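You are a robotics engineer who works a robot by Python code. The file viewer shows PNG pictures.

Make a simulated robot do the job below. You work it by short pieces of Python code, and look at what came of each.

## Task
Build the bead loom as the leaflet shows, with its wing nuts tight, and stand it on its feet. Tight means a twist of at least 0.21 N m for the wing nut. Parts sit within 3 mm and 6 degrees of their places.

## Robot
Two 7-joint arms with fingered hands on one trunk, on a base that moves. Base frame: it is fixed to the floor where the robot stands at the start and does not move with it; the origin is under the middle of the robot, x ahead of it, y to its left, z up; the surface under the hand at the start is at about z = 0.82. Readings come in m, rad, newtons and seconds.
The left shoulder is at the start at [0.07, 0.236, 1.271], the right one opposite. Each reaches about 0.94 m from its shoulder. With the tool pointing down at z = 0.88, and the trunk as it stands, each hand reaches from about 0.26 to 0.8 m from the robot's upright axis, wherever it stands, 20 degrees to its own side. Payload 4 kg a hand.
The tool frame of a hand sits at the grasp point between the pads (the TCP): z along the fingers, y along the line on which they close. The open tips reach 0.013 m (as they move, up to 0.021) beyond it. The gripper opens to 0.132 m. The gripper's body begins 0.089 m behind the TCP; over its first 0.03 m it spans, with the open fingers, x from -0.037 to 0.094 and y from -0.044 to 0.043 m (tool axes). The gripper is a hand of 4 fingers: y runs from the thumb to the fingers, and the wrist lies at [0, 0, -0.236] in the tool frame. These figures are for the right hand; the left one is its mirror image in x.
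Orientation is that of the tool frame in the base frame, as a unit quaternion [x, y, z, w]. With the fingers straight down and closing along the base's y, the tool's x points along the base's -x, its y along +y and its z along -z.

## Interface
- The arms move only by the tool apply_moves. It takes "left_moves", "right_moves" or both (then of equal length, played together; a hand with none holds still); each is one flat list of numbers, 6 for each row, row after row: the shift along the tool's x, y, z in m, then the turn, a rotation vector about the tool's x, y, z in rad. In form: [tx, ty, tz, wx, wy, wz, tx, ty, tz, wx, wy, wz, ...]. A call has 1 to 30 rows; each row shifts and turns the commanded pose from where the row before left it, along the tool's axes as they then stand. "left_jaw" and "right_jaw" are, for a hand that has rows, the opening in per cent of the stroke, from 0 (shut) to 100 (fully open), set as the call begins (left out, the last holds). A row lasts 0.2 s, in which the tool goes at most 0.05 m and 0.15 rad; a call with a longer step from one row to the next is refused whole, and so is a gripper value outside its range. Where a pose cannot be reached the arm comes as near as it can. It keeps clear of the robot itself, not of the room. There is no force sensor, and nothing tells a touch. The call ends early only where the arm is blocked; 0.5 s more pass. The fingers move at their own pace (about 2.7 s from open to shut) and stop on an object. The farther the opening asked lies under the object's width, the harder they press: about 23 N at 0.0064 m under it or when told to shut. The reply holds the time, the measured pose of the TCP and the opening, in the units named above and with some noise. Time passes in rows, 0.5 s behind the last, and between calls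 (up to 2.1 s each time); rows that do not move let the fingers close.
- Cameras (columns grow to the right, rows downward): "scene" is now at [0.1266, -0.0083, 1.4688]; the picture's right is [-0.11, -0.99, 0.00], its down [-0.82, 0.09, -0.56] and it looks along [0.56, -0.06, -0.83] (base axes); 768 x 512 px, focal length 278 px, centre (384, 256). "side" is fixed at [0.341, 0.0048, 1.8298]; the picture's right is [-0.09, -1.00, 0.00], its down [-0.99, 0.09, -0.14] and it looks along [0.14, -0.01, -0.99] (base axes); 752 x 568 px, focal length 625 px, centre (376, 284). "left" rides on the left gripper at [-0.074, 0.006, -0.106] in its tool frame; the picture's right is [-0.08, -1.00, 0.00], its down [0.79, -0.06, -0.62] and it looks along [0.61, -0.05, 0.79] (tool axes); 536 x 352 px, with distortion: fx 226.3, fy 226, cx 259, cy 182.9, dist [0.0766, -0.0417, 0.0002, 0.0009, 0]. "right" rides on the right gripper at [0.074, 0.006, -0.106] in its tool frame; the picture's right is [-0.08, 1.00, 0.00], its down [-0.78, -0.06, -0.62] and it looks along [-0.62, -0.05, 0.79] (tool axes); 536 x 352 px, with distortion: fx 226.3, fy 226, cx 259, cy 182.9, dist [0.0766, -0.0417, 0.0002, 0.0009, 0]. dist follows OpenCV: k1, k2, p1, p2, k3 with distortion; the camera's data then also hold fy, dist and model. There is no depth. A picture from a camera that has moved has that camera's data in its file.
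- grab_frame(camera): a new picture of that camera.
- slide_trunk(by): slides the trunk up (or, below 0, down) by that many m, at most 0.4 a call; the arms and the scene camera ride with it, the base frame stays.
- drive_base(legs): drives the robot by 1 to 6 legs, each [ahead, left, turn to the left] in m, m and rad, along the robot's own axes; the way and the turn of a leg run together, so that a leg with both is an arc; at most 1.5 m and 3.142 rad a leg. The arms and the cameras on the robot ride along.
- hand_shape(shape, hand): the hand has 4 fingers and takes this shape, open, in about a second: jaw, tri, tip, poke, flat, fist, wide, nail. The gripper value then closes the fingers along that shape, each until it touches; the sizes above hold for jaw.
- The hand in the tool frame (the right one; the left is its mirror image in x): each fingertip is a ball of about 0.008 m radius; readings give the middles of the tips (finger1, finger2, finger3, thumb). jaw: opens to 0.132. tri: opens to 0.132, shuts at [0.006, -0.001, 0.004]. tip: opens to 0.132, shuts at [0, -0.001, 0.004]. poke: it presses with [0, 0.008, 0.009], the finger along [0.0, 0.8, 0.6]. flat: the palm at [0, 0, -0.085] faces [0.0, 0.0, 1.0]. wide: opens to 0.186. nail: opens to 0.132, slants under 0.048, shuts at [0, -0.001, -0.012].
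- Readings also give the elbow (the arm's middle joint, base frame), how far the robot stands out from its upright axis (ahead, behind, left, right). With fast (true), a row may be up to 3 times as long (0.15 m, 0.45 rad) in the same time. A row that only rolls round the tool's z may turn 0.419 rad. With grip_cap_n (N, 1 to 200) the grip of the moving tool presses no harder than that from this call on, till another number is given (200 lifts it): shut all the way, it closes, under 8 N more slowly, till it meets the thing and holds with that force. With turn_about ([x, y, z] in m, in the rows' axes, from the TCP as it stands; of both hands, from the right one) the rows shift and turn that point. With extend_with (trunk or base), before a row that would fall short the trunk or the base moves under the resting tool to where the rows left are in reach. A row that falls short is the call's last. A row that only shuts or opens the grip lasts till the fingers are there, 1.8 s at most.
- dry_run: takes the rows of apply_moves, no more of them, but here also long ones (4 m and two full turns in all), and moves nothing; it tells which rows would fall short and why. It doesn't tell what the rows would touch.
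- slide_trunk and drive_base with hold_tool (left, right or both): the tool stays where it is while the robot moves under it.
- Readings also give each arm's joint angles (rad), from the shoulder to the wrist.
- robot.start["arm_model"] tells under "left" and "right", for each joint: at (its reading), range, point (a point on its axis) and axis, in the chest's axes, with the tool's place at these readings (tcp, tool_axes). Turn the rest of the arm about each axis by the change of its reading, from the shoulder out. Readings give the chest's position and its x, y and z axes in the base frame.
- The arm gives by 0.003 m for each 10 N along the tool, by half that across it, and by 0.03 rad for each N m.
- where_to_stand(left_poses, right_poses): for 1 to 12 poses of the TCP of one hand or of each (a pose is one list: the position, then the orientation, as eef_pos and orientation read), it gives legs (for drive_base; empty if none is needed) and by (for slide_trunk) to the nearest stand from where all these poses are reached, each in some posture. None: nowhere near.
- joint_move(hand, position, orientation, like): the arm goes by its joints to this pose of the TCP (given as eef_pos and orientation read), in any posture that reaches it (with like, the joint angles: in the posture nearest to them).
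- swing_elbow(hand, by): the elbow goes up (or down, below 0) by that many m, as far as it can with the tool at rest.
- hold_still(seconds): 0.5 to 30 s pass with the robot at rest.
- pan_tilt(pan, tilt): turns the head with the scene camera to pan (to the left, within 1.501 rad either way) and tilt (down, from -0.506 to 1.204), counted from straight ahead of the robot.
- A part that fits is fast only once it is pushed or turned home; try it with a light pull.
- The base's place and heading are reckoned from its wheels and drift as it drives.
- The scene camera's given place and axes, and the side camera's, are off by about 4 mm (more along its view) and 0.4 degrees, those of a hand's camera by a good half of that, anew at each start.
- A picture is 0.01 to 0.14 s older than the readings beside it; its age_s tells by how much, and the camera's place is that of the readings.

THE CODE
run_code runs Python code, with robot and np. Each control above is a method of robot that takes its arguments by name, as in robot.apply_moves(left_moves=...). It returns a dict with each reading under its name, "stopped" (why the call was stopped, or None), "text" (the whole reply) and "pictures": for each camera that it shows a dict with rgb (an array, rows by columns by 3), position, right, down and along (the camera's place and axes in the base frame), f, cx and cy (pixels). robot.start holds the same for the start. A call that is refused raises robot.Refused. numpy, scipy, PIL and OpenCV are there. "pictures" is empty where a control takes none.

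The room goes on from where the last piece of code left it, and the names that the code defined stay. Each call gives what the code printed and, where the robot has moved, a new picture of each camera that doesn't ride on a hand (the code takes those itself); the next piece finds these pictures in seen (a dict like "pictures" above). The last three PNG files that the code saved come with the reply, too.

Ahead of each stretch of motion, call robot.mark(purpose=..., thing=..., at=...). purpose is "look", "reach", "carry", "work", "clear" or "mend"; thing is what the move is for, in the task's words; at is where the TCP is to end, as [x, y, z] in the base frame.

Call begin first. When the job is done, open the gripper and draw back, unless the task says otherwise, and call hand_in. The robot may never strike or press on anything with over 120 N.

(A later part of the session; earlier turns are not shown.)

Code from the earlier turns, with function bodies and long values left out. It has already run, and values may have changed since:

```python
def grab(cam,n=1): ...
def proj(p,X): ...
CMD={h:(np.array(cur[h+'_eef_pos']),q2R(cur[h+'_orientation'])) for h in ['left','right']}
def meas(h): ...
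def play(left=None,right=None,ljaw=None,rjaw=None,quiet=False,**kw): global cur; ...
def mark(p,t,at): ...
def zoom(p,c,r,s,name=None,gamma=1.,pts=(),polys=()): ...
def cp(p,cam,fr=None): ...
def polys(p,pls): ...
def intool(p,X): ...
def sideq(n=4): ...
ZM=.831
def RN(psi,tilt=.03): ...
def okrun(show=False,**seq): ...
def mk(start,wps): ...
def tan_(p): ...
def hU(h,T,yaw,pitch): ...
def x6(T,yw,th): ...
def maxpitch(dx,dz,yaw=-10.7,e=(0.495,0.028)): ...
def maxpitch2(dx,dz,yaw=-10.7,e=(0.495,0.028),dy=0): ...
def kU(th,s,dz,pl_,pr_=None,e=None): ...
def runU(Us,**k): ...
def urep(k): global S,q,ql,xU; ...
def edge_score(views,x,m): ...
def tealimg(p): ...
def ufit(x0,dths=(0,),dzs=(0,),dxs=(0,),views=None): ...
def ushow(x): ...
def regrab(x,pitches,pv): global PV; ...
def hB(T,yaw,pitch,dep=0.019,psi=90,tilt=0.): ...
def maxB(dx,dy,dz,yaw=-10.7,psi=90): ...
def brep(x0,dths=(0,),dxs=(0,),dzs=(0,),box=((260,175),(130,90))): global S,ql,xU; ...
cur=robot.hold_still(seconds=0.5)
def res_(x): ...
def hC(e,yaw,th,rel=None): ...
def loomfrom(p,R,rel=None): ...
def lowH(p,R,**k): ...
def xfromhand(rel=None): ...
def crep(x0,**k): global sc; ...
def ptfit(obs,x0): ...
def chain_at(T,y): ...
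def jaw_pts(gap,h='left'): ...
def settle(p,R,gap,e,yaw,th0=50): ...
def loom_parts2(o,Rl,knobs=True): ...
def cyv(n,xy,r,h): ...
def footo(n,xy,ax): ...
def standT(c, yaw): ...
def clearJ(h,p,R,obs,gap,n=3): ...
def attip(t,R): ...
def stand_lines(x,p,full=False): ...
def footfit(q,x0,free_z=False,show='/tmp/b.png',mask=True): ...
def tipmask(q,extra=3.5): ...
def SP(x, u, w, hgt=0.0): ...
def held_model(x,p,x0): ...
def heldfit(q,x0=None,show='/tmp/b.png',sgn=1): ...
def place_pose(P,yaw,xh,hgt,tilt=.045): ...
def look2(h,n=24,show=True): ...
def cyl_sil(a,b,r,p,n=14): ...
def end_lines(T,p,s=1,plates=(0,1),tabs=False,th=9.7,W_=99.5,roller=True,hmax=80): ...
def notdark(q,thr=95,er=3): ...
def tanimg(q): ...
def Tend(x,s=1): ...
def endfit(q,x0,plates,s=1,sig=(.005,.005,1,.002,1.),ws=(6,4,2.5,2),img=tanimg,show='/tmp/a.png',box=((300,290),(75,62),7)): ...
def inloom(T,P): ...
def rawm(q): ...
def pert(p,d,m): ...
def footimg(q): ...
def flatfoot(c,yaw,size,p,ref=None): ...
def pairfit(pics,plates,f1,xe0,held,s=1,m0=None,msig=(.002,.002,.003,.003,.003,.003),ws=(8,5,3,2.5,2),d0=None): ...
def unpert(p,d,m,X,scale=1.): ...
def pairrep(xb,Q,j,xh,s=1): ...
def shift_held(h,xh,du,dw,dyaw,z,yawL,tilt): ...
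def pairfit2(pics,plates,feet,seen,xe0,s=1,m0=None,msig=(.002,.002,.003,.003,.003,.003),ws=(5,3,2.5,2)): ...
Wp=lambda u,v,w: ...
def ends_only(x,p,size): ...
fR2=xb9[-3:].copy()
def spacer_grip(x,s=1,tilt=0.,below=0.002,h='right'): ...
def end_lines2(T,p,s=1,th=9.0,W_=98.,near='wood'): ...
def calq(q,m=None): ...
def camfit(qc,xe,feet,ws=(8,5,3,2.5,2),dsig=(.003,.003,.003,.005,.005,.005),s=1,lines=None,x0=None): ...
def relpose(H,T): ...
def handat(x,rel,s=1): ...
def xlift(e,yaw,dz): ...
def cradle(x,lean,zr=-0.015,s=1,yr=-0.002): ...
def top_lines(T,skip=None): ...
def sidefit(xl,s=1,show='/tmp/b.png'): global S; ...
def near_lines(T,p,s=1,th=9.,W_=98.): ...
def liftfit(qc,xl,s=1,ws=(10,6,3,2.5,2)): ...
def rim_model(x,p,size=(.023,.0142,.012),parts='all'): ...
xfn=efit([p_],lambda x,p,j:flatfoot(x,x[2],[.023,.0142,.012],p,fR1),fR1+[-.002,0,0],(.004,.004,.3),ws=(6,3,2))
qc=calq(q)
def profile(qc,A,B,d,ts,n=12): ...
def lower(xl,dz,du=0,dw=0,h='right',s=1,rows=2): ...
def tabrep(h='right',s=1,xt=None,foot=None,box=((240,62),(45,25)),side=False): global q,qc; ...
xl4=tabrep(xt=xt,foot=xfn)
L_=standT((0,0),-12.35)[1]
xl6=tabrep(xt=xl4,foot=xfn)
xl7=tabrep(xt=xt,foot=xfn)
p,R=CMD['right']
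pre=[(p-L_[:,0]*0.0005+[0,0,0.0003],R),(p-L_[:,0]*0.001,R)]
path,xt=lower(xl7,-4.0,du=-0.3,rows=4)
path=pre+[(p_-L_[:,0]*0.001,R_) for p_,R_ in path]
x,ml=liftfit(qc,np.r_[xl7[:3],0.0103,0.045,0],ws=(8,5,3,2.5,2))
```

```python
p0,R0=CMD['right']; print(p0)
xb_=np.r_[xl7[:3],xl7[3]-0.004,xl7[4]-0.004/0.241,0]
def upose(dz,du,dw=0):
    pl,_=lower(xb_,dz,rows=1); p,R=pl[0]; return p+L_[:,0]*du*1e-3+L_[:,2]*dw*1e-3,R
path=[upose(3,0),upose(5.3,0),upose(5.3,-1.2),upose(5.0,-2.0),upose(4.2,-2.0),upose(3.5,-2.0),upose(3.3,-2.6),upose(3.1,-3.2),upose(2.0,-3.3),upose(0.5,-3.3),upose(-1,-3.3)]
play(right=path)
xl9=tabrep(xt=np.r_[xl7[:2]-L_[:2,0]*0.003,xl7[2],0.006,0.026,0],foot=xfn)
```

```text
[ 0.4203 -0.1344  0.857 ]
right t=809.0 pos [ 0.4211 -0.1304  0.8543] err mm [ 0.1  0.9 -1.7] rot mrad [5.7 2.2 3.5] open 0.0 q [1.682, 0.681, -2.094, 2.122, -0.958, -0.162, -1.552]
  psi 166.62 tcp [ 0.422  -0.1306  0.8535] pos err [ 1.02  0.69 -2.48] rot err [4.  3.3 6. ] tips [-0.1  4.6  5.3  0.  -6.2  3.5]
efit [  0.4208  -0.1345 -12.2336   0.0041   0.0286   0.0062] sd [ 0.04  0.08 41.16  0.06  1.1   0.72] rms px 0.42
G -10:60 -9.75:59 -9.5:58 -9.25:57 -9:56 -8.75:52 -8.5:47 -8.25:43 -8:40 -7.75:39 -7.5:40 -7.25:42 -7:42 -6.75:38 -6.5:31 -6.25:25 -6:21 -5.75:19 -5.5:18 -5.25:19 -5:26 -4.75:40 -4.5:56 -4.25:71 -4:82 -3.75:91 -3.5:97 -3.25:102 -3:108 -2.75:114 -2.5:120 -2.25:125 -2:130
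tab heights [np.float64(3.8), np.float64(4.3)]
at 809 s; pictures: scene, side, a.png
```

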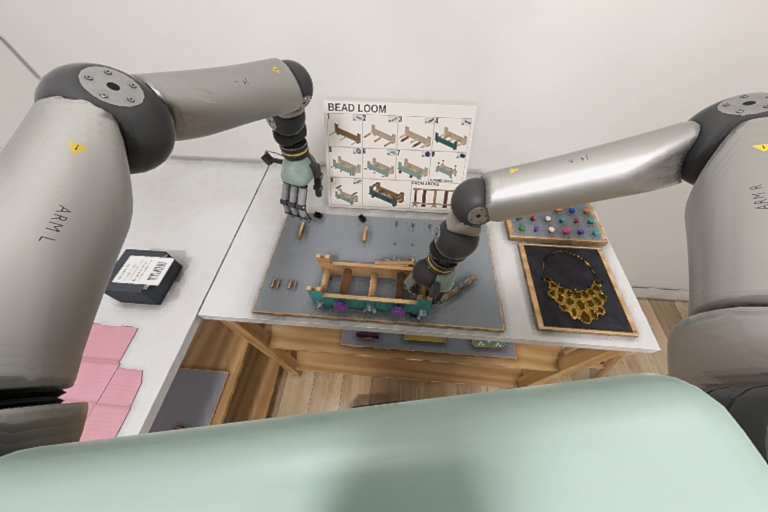

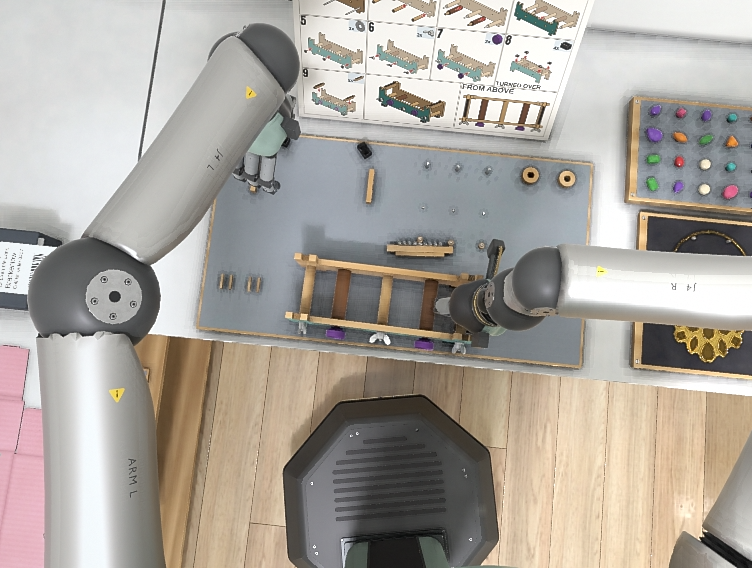

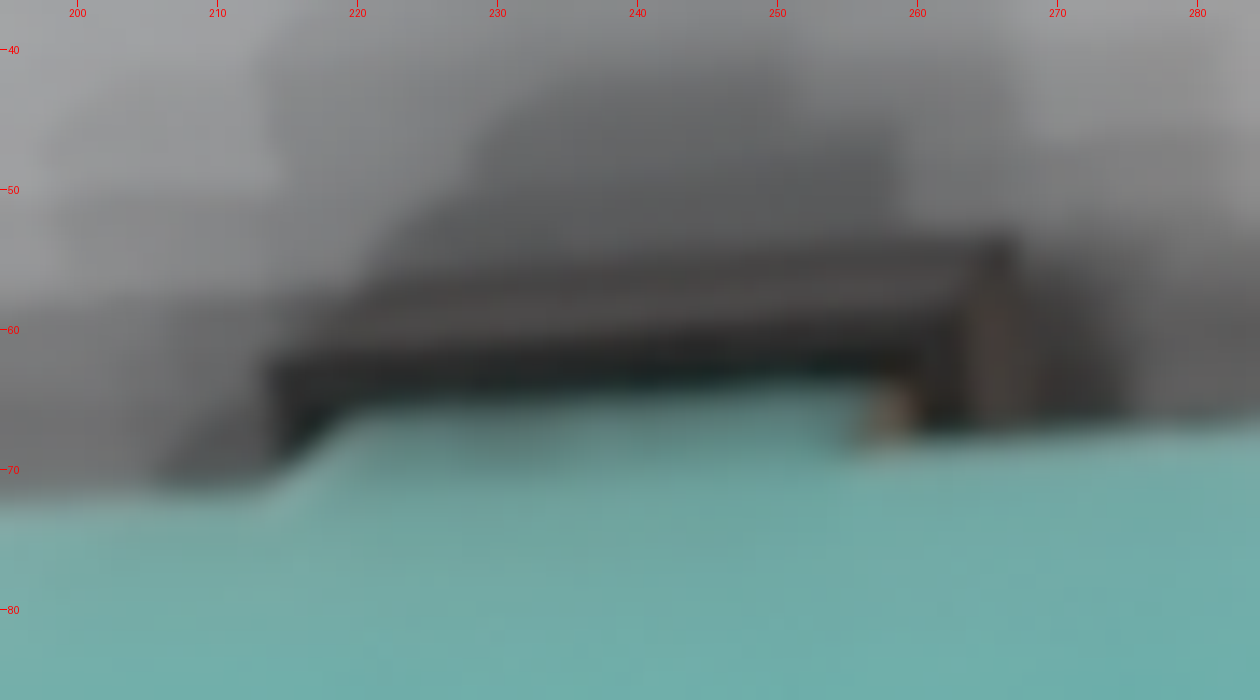

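```python
path,xt=lower(xl9,-4.3,du=-0.3,rows=3)
play(right=path)
xl10=tabrep(xt=np.r_[xt[:3],0.002,0.01,0],foot=xfn)
zoom(qc,(230,176),(200,176),3,'/tmp/b.png',gamma=0.8,polys=polys(qc,ml(xl10,qc,0)))
sc=cp(grab('scene',6),'scene'); c=np.ravel(proj(sc,np.r_[fR2[:2],ZM+.01]))[:2]
zoom(sc,tuple(c.round().astype(int)),(25,18),22,'/tmp/c.png',gamma=0.6)
```

```text
right t=809.8 pos [ 0.4198 -0.1312  0.8503] err mm [-1.2  0.5 -1.5] rot mrad [-2.6 -1.4  5.1] open 0.0 q [1.672, 0.691, -2.1, 2.126, -0.942, -0.18, -1.566]
  psi 166.54 tcp [ 0.4222 -0.1318  0.8516] pos err [ 1.27 -0.18 -0.22] rot err [-3.5 -3.2  3.2] tips [-0.1  4.6  5.3  0.  -6.2  3.5]
efit [  0.4216  -0.135  -12.1977   0.003    0.0098   0.0019] sd [ 0.04  0.08 43.73  0.04  0.93  0.54] rms px 0.23
G -10:58 -9.75:57 -9.5:54 -9.25:50 -9:46 -8.75:43 -8.5:43 -8.25:44 -8:45 -7.75:44 -7.5:39 -7.25:31 -7:24 -6.75:20 -6.5:19 -6.25:18 -6:21 -5.75:31 -5.5:48 -5.25:67 -5:84 -4.75:97 -4.5:105 -4.25:109 -4:113 -3.75:117 -3.5:122 -3.25:127 -3:131 -2.75:134 -2.5:137 -2.25:138 -2:138
tab heights [np.float64(2.9), np.float64(3.1)]
at 810 s; pictures: scene, side, a.png, b.png, c.png
```

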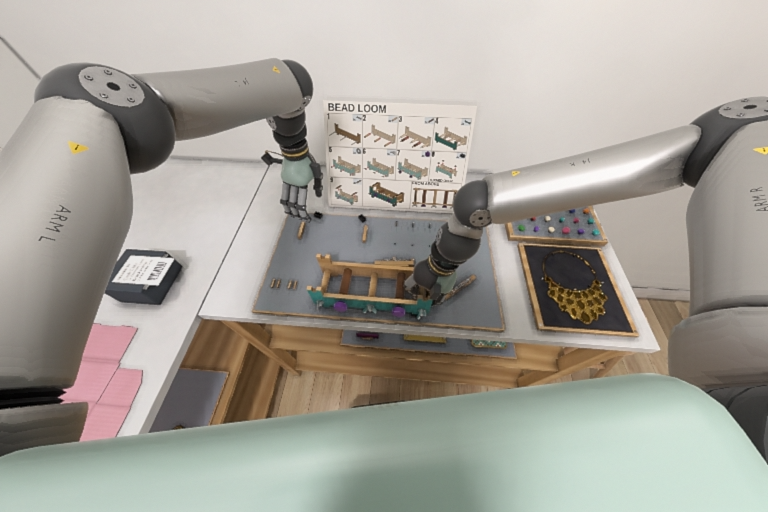

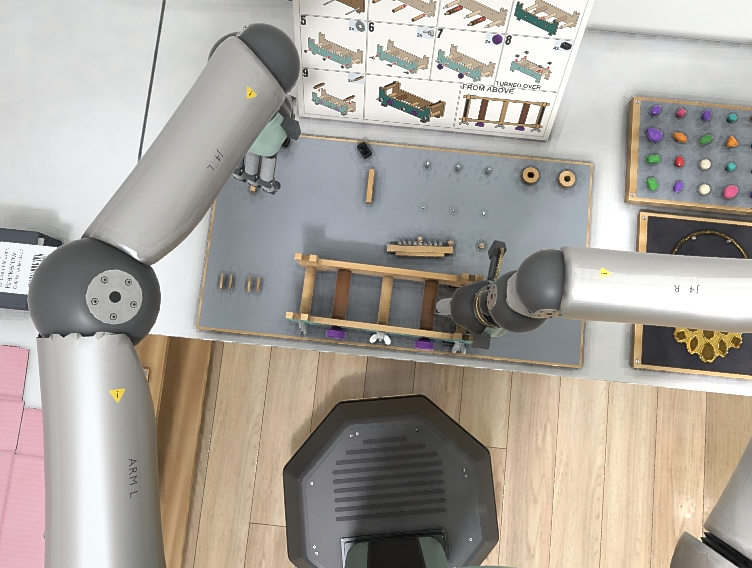

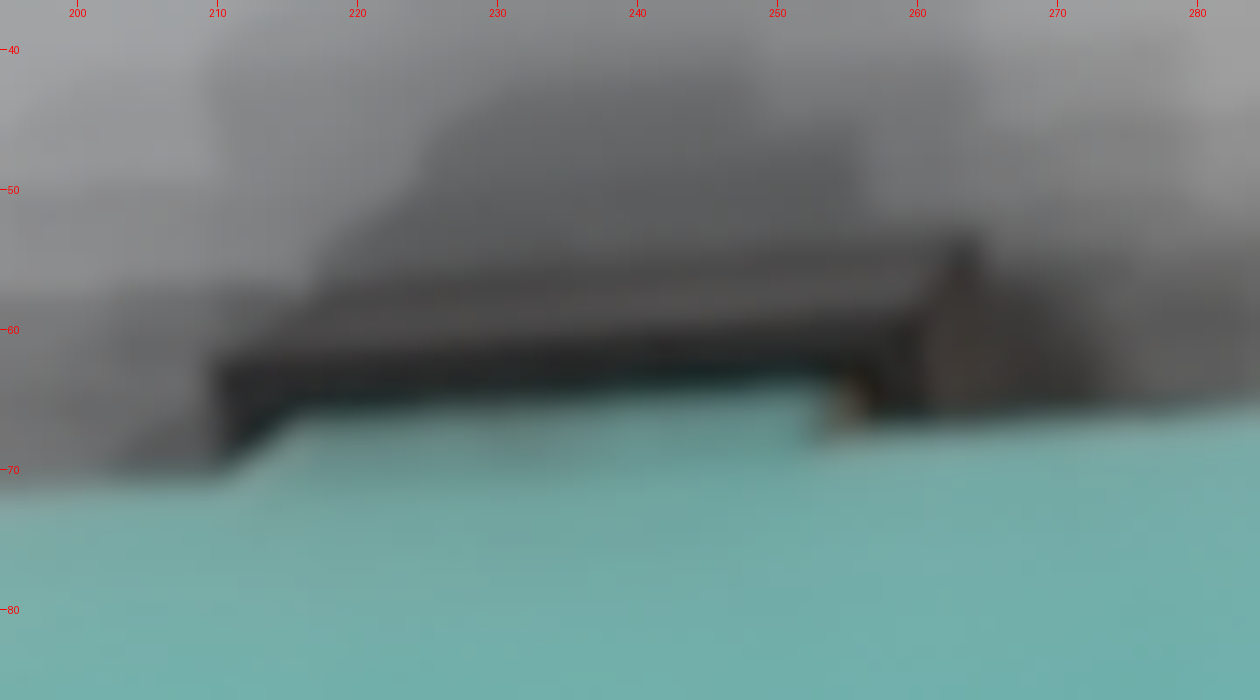

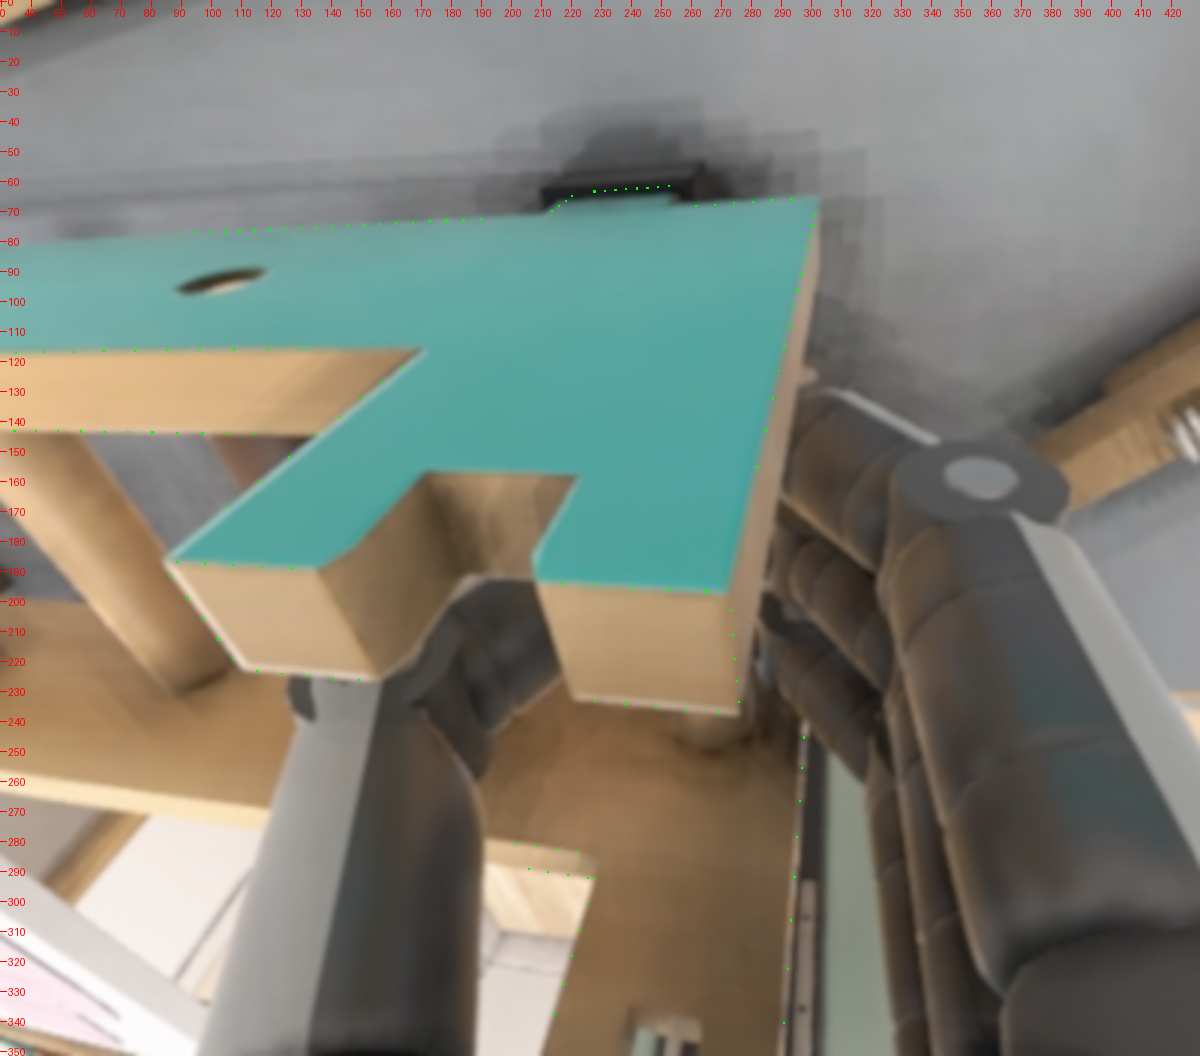

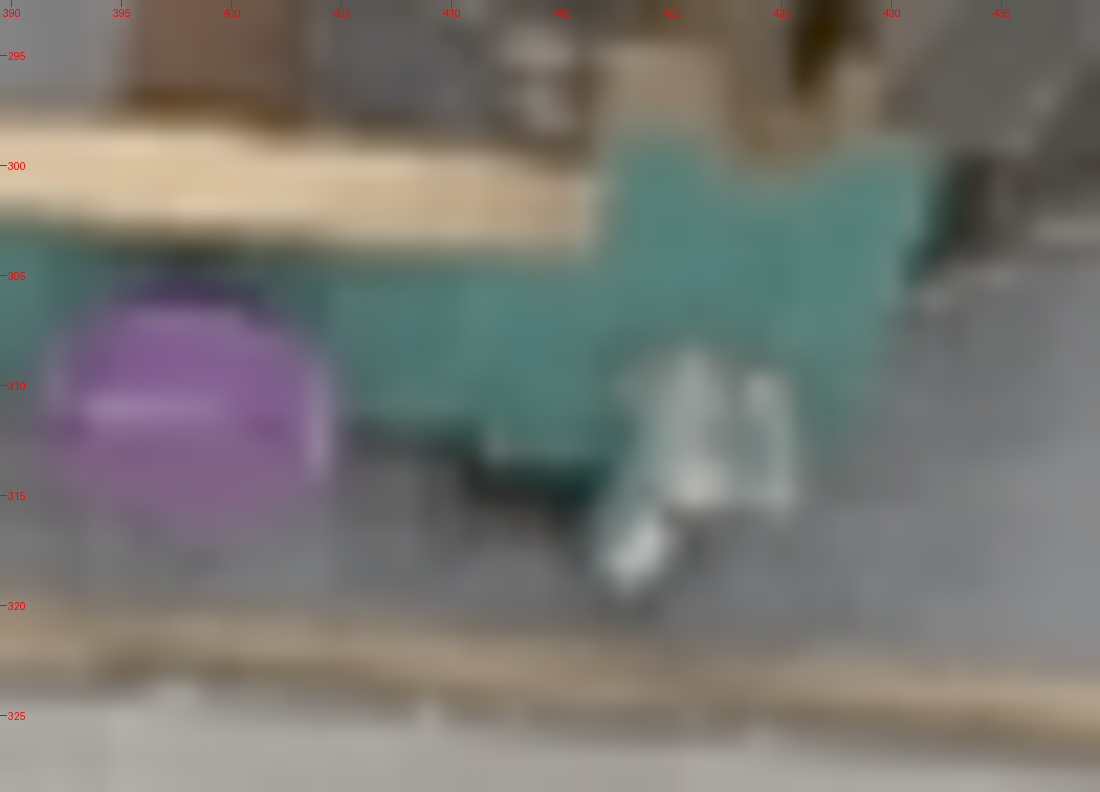

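```python
eN=xl10.copy(); p,R=CMD['right']; zc=R[:,2]
mark('clear','bead loom',p-zc*0.04)
play(right=[(p+[0,0,0.0006],R)]*2,rjaw=0.023,grip_cap_n=200)
# rod position from the cradle: it sat at tool (y=-0.5,z=-15)
rod=p+R@np.array([0,-0.0005,-0.0145]); print(rod, Tend(eN)[0]+Tend(eN)[1]@[0.122,0,0.04975])
Rp=RN(180+eN[2],0.0)
def press_pose(c,R,dz): return c+[0,0,0.016+dz]-R@np.array([0,0.008,0.0052]),R
path=mk(CMD['right'],[(p-zc*0.030,R,0.008),(p-zc*0.038+[0,0.002,0.001],RN(180+eN[2],-0.12),0.008),press_pose(rod,Rp,0.008)+(0.008,0.06)])
obN=loom_parts2(*Tend(eN))
for p_,R_ in path: print(p_.round(4),clearJ('right',p_,R_,obN,0.023,2))
assert okrun(right=path)
play(right=path)
mark('work','feet (press home)',press_pose(rod,Rp,0)[0])
play(right=[press_pose(rod,Rp,0.006),press_pose(rod,Rp,0.004),press_pose(rod,Rp,0.002)],rjaw=0.002)
q=look2('right',8); qc=calq(q); print(cur['right_fingertips'])
x,ml=liftfit(qc,eN,ws=(6,3,2.5,2)); T=Tend(x); print('rod in tool',(intool(q,T[0]+T[1]@[0.122,0,0.04975])*1e3).round(1))
zoom(qc,(230,176),(200,176),3,'/tmp/b.png',gamma=0.8,polys=polys(qc,ml(x,qc,0)))
```

```text
right t=811.1 pos [ 0.4197 -0.1316  0.8501] err mm [-1.3  0.1 -2.3] rot mrad [-2.6 -1.4  5.1] open 0.0211 q [1.672, 0.693, -2.1, 2.126, -0.942, -0.18, -1.567]
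[ 0.4205 -0.1338  0.8661] [ 0.4216 -0.135   0.866 ]
[ 0.4206 -0.133   0.8596] [(4.9, 'roller', 'th.1'), (5.3, 'spacer2', 'f3.0')]
[ 0.4203 -0.1344  0.8668] [(2.5, 'spacer2', 'f3.0'), (7.0, 'teal', 'f3.0')]
[ 0.42   -0.1357  0.874 ] [(2.2, 'spacer2', 'f3.0'), (7.2, 'teal', 'f3.0')]
[ 0.4197 -0.1368  0.8807] [(4.5, 'spacer2', 'f3.0'), (7.4, 'teal', 'f3.0')]
[ 0.4195 -0.1368  0.8857] [(7.3, 'spacer2', 'f3.0'), (7.5, 'teal', 'f3.0')]
[ 0.4196 -0.1356  0.8897] [(7.5, 'teal', 'f3.0'), (9.4, 'spacer2', 'f3.0')]
[ 0.4207 -0.1313  0.8927] [(7.2, 'teal', 'f3.0'), (7.3, 'teal post', 'f3.0')]
[ 0.4219 -0.1271  0.8948] [(6.8, 'teal post', 'f3.0'), (7.1, 'teal', 'f3.0')]
[ 0.4221 -0.126   0.8953] [(6.6, 'teal post', 'f3.0'), (7.2, 'teal', 'f3.0')]
right t=813.4 pos [ 0.4211 -0.1257  0.8945] err mm [-1.   0.3 -0.8] rot mrad [-0.   0.   0.4] open 0.0226 q [1.78, 0.51, -2.042, 2.101, -1.164, -0.028, -1.384]
right t=814.5 pos [ 0.4225 -0.1248  0.8884] err mm [ 0.4  1.2 -0.9] rot mrad [ 2.  -0.2  0.4] open 0.0 q [1.766, 0.508, -2.049, 2.093, -1.157, -0.04, -1.393]
  psi 167.76 tcp [ 0.4245 -0.1259  0.8877] pos err [ 2.36  0.06 -1.59] rot err [-1.3  0.6 -0.7] tips [ 0.2  5.9  6.3 -0.3 -9.7  3.6]
[[0.0231, 0.005, 0.0049], [0.0002, 0.0059, 0.0063], [-0.0235, 0.0064, 0.005], [-0.0003, -0.0097, 0.0036]]
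efit [  0.4216  -0.1356 -12.1618   0.0021   0.0154   0.0014] sd [ 0.06  0.08 36.09  0.11  1.85  0.8 ] rms px 0.16
rod in tool [-0.7 10.  22.7]
at 814 s; pictures: scene, side, b.png
```

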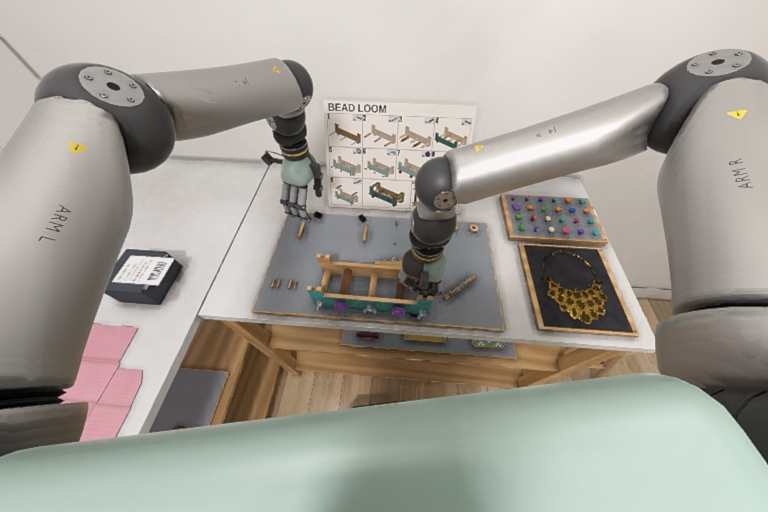

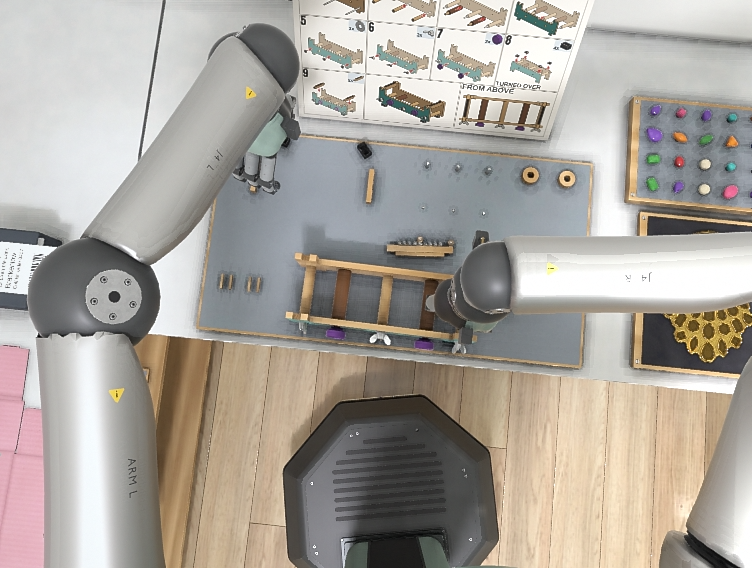

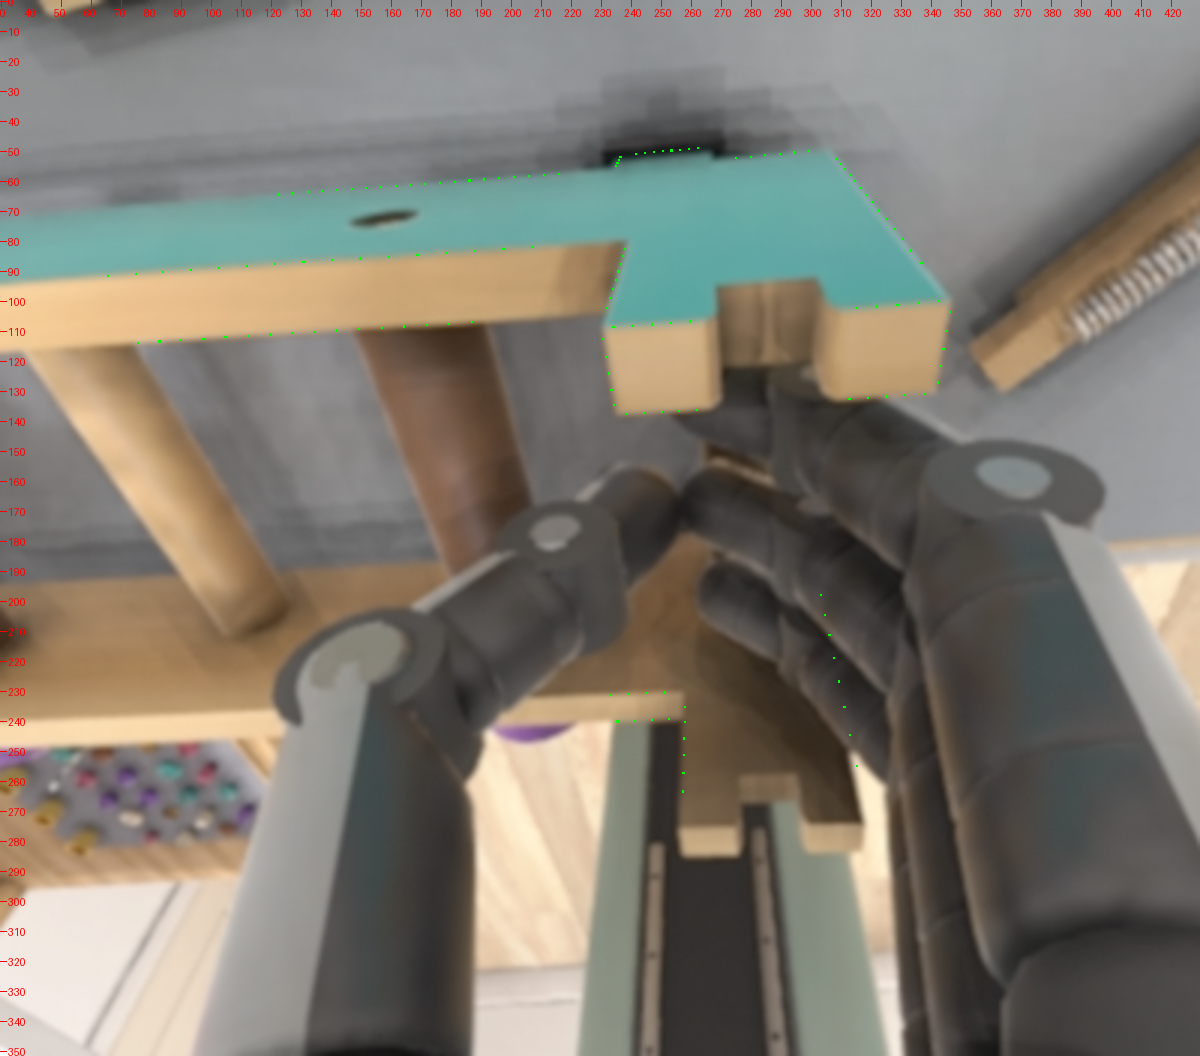

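```python
import inspect
from PIL import Image
q=look2('right',8); Image.fromarray(q['rgb']).resize((1072,704)).save('/tmp/a.png')
S=sideq(4); Image.fromarray(S['rgb']).resize((1504,1136)).save('/tmp/b.png')
```

```text
  psi 167.76 tcp [ 0.4245 -0.1259  0.8877] pos err [ 2.36  0.06 -1.59] rot err [-1.3  0.6 -0.7] tips [ 0.2  5.9  6.3 -0.3 -9.7  3.6]
at 814 s; pictures: a.png, b.png
```

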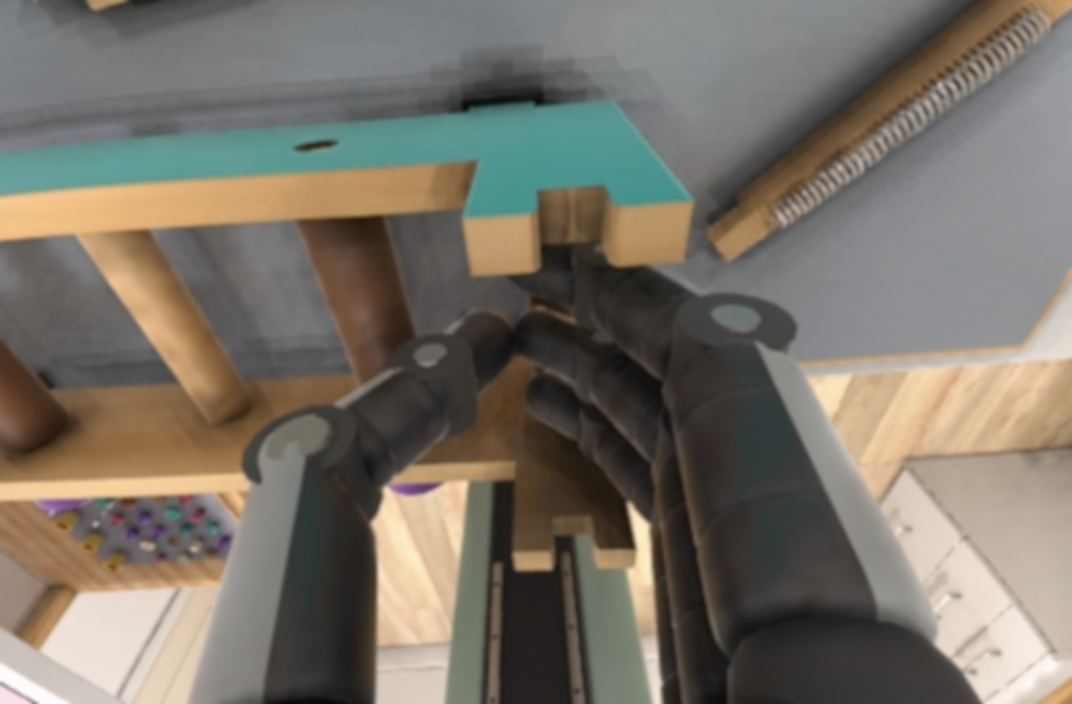

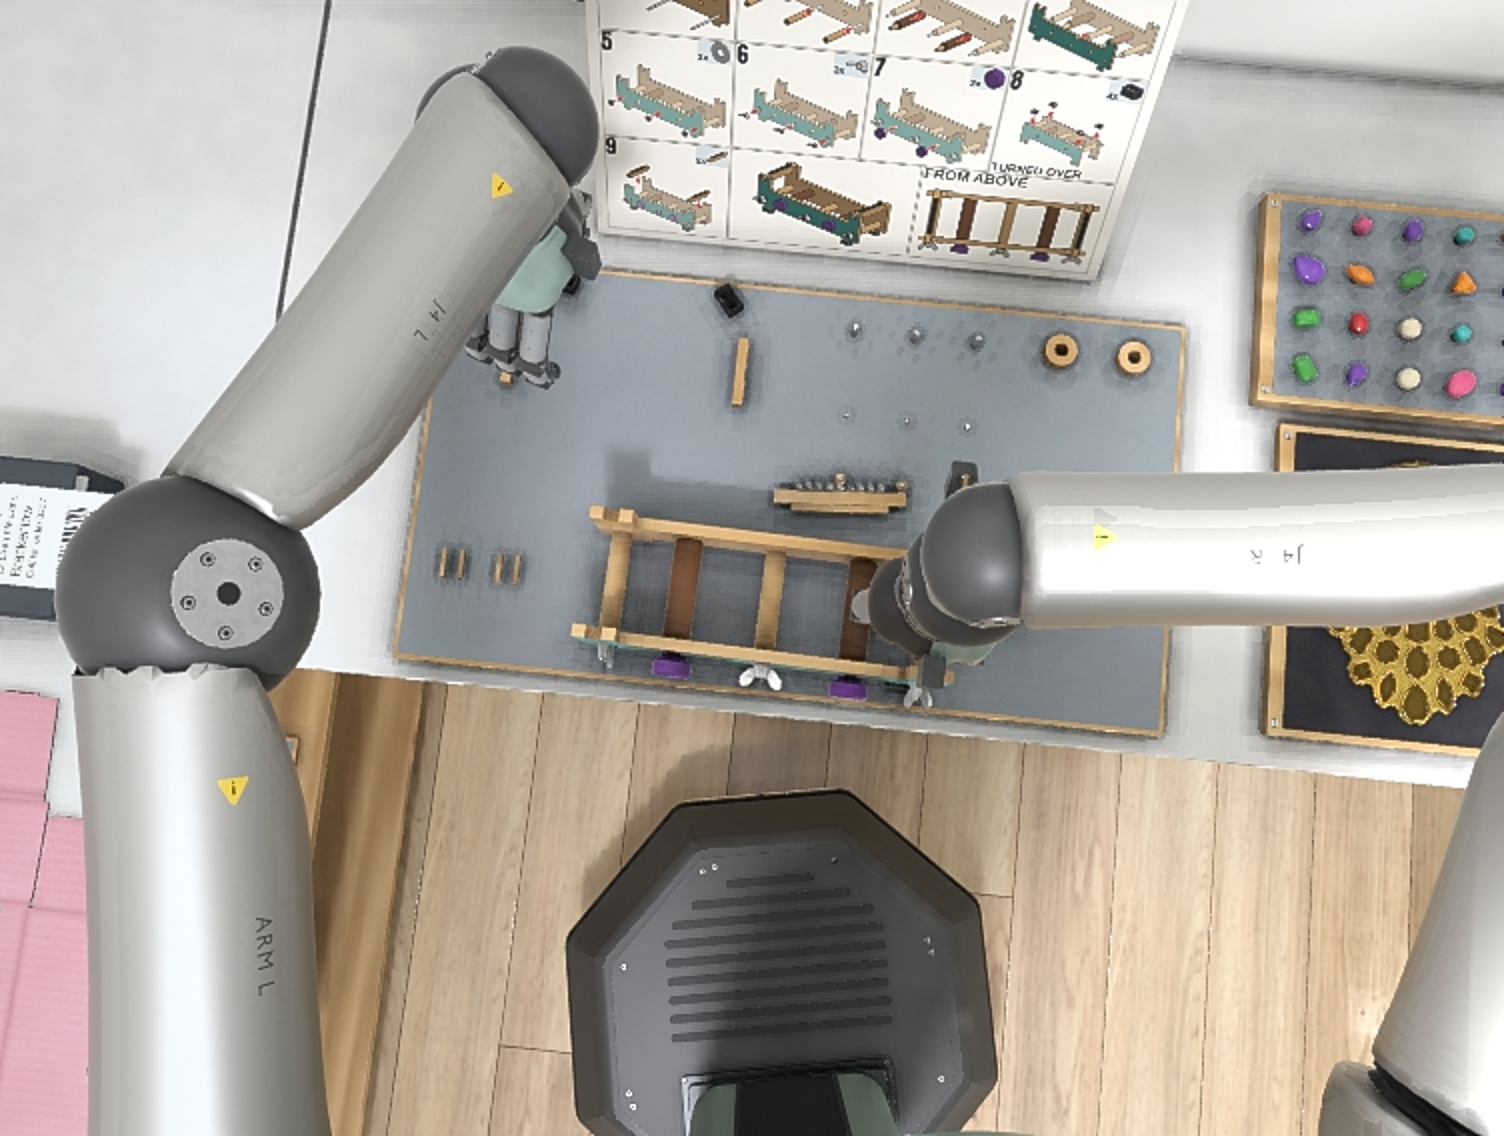

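```python
print(meas('right')[0],cur['right_fingertips'],rod,intool(q,rod)*1e3)
qc=calq(q)
x,ml=liftfit(qc,eN,1,ws=(5,3,2.5,2)) if False else (None,None)
p0,R0=CMD['right']
pS=p0+R0@np.array([0,0.004,0])
print(pS)
zoom(qc,(259,162),(90,70),6,'/tmp/a.png',gamma=0.6,polys=polys(qc,cyl_sil(Tend(eN,1)[0]+Tend(eN,1)[1]@np.array([.122,0,.012]),Tend(eN,1)[0]+Tend(eN,1)[1]@np.array([.122,0,.086]),.008,qc,24)+near_lines(Tend(eN,1),qc,1)))
```

```text
[ 0.4225 -0.1248  0.8884] [[0.0231, 0.005, 0.0049], [0.0002, 0.0059, 0.0063], [-0.0235, 0.0064, 0.005], [-0.0003, -0.0097, 0.0036]] [ 0.4205 -0.1338  0.8661] [-2.2768  8.5264 21.6203]
[ 0.4213 -0.1299  0.8893]
at 814 s; pictures: a.png
```

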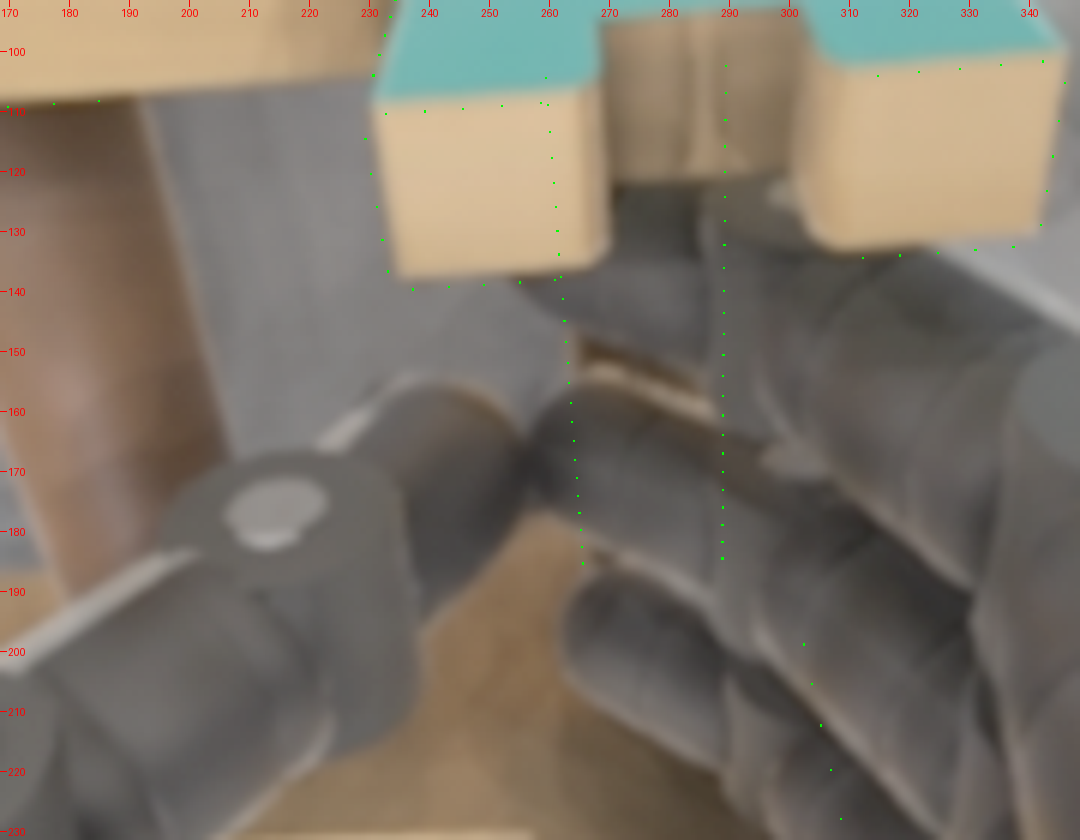

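```python
pS=p0+R0@np.array([0,0.0035,0])
mark('work','press the two right feet home',pS-[0,0,0.018])
seq=[(pS,R0),(pS-[0,0,0.003],R0),(pS-[0,0,0.007],R0)]
assert okrun(right=seq)
play(right=seq); print(cur['right_fingertips'])
q=look2('right',6); qc=calq(q); print(intool(q,rod)*1e3)
zoom(qc,(259,132),(110,90),5,'/tmp/a.png',gamma=0.6,polys=polys(qc,near_lines(Tend(eN,1),qc,1)))
```

```text
right t=815.6 pos [ 0.4215 -0.1277  0.8867] err mm [0.1 1.7 4.4] rot mrad [-2.4 -3.8 -1.6] open 0.0 q [1.777, 0.51, -2.068, 2.094, -1.14, -0.042, -1.398]
[[0.0229, -0.0066, -0.0004], [-0.0003, 0.0083, 0.0057], [-0.0234, -0.0054, 0.0001], [0.0014, -0.0017, 0.0013]]
  psi 167.79 tcp [ 0.4229 -0.1293  0.8869] pos err [1.45 0.15 4.6 ] rot err [-1.3 -3.7 -0.3] tips [-0.3  8.3  5.7  1.4 -1.7  1.3]
[-1.4629  4.9434 20.7991]
at 816 s; pictures: scene, side, a.png
```

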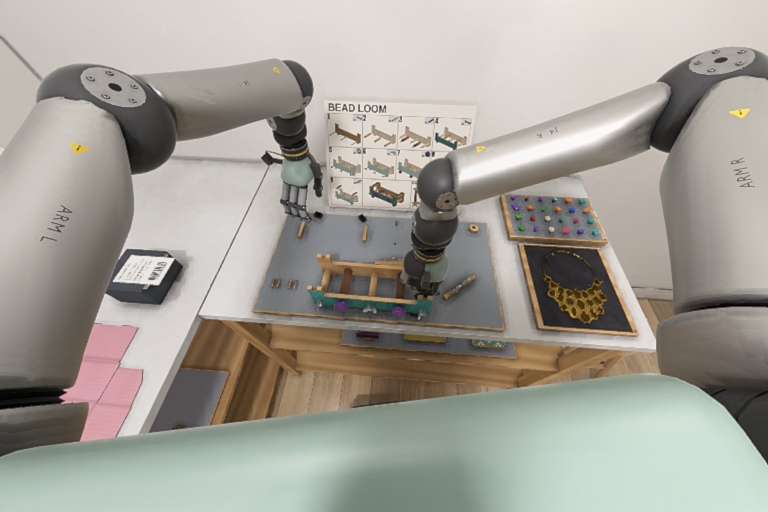

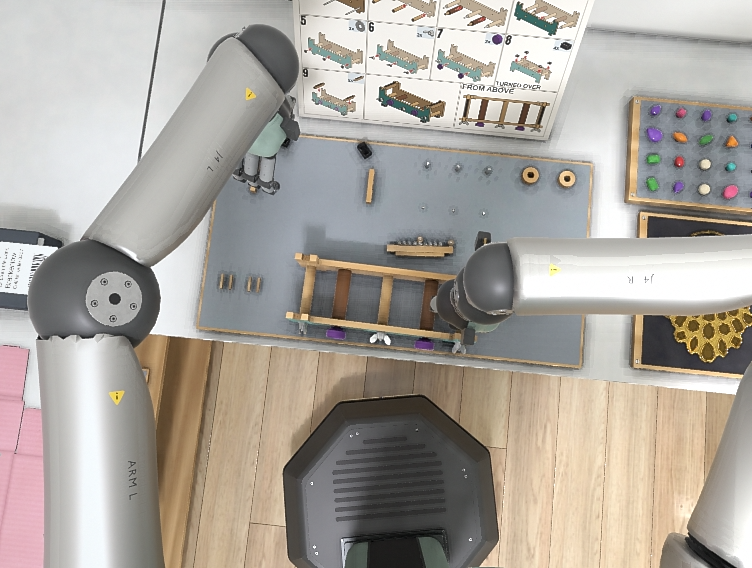

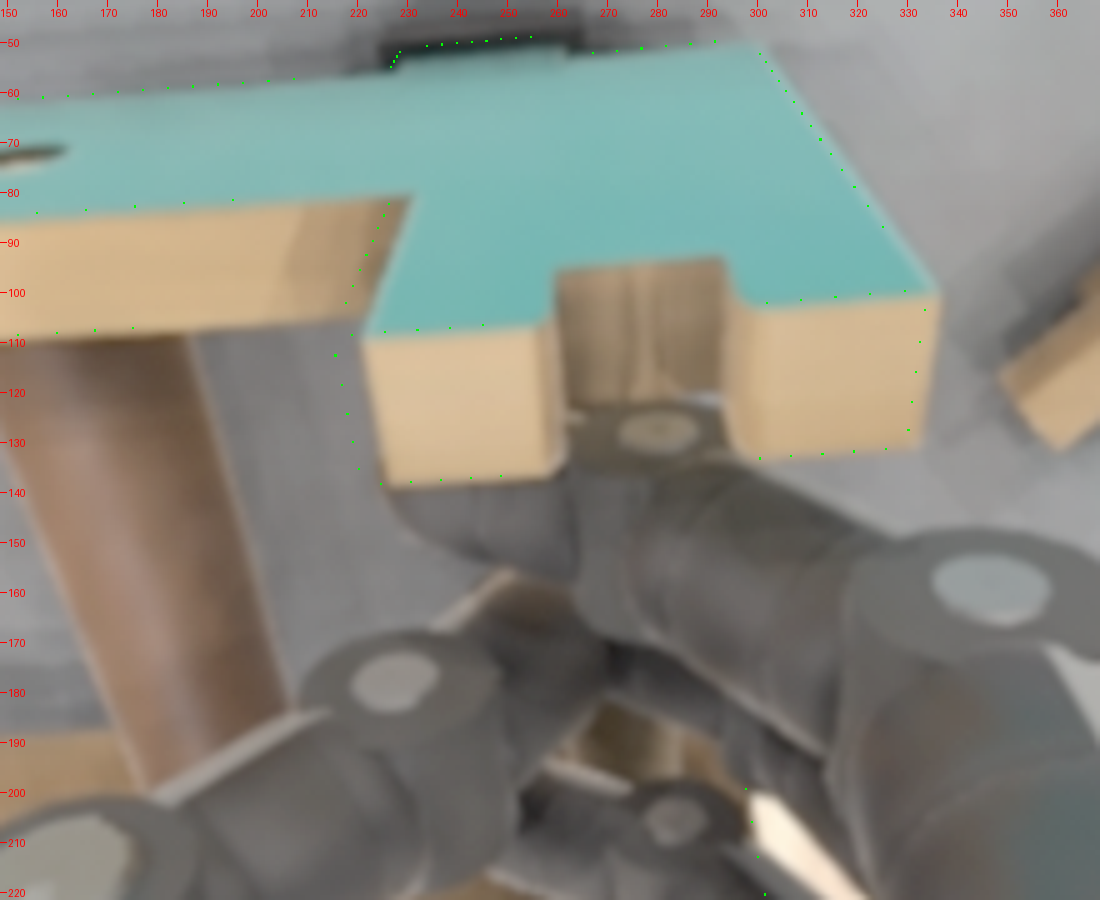

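```python
seq=[(pS-[0,0,0.010],R0),(pS-[0,0,0.013],R0)]
play(right=seq); print(cur['right_fingertips'])
q=look2('right',6); qc=calq(q); print(intool(q,rod)*1e3)
zoom(qc,(259,132),(110,90),5,'/tmp/a.png',gamma=0.6,polys=polys(qc,near_lines(Tend(eN,1),qc,1)))
```

```text
right t=816.3 pos [ 0.4212 -0.1283  0.8862] err mm [-0.2  1.1  9.9] rot mrad [-4.6 -5.5  0.4] open 0.0 q [1.775, 0.506, -2.07, 2.091, -1.141, -0.045, -1.396]
[[0.0227, -0.0067, -0.0009], [-0.0004, 0.0089, 0.0049], [-0.0228, -0.0072, -0.0007], [0.0014, -0.0017, 0.0013]]
  psi 167.75 tcp [ 0.4221 -0.1289  0.8859] pos err [0.66 0.52 9.54] rot err [-4.8 -6.5 -0.9] tips [-0.4  8.9  4.9  1.4 -1.7  1.3]
[-0.6714  5.087  19.7506]
at 816 s; pictures: scene, side, a.png
```

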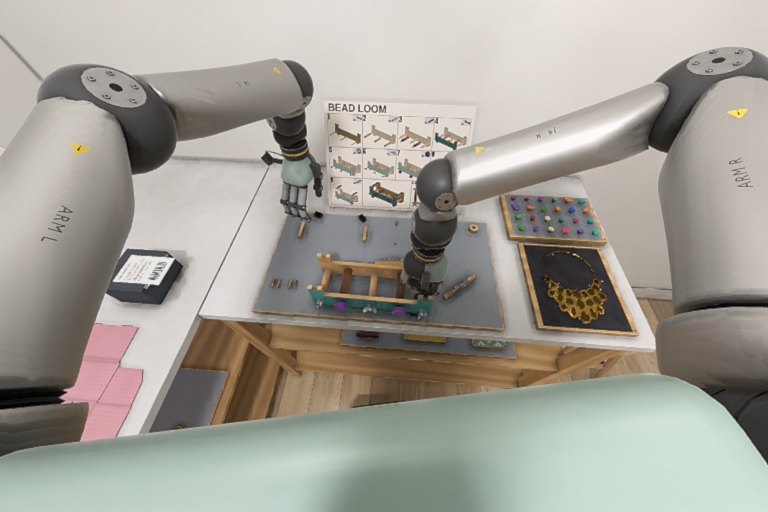

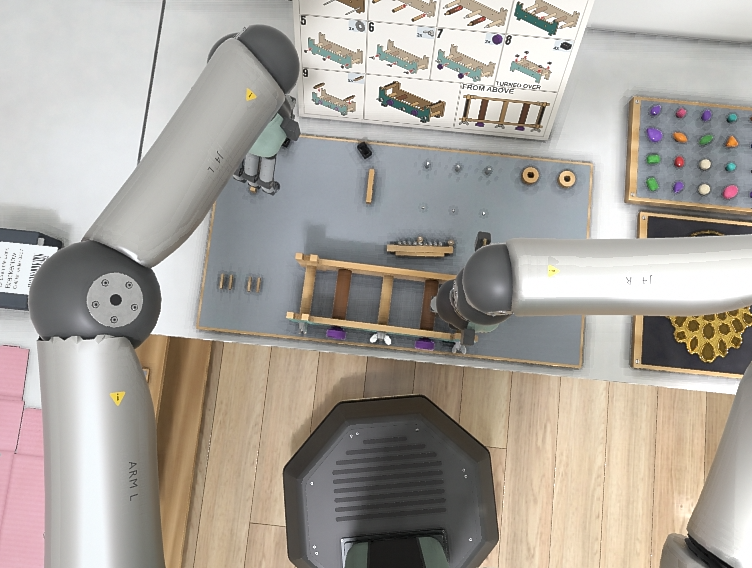

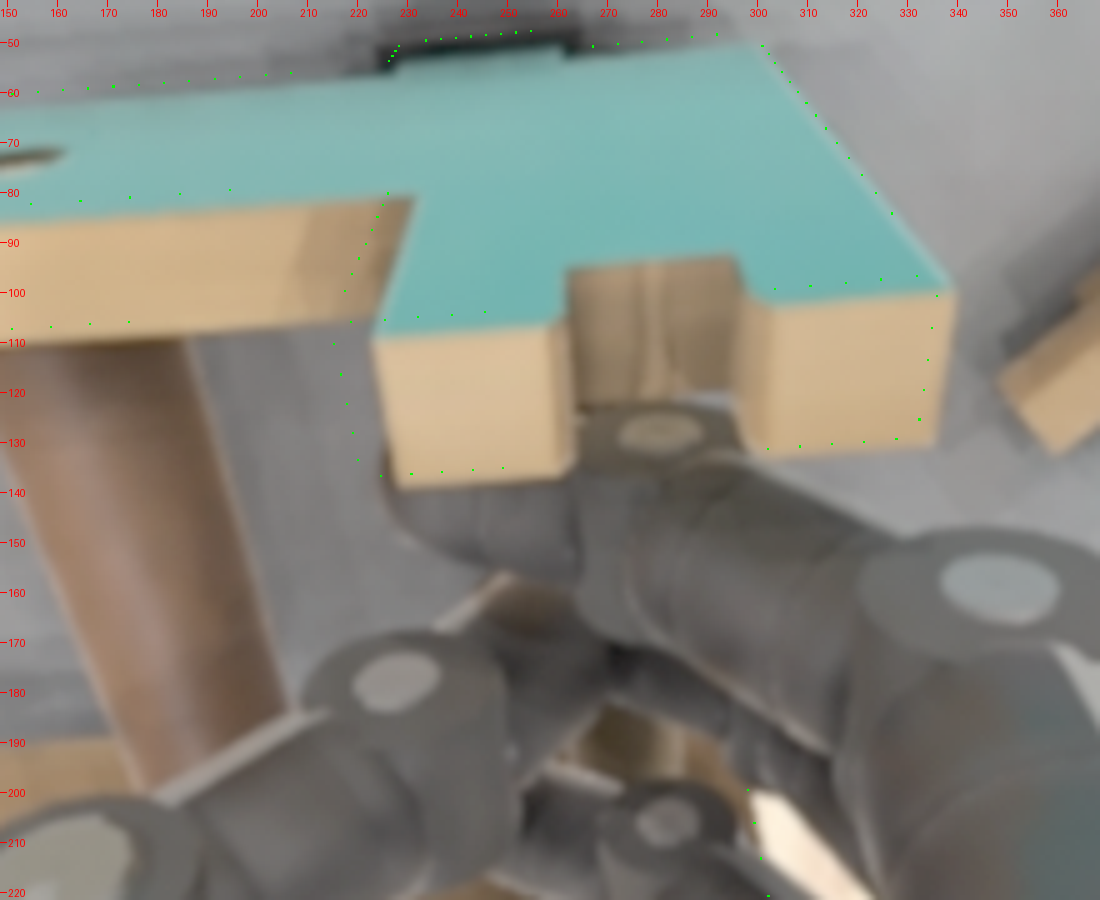

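```python
seq=[(pS-[0,0,0.017],R0),(pS-[0,0,0.021],R0),(pS-[0,0,0.021],R0)]
play(right=seq); print(cur['right_fingertips'])
q=look2('right',6); qc=calq(q); print(intool(q,rod)*1e3)
zoom(qc,(259,132),(110,90),5,'/tmp/a.png',gamma=0.6,polys=polys(qc,near_lines(Tend(eN,1),qc,1)))
```

```text
right t=817.2 pos [ 0.4216 -0.1284  0.8836] err mm [ 0.2  1.  15.3] rot mrad [-8.6 -5.1  0.4] open 0.0 q [1.768, 0.501, -2.072, 2.082, -1.143, -0.047, -1.4]
[[0.0227, -0.0067, -0.0009], [0.0008, 0.0091, 0.0028], [-0.0228, -0.0072, -0.0007], [-0.0001, -0.0016, 0.0015]]
  psi 167.76 tcp [ 0.4233 -0.1294  0.8836] pos err [ 1.9  -0.01 15.33] rot err [-8.7 -6.9 -0.7] tips [ 0.8  9.1  2.8 -0.1 -1.6  1.5]
[-2.002   4.7728 17.5503]
at 817 s; pictures: scene, side, a.png
```

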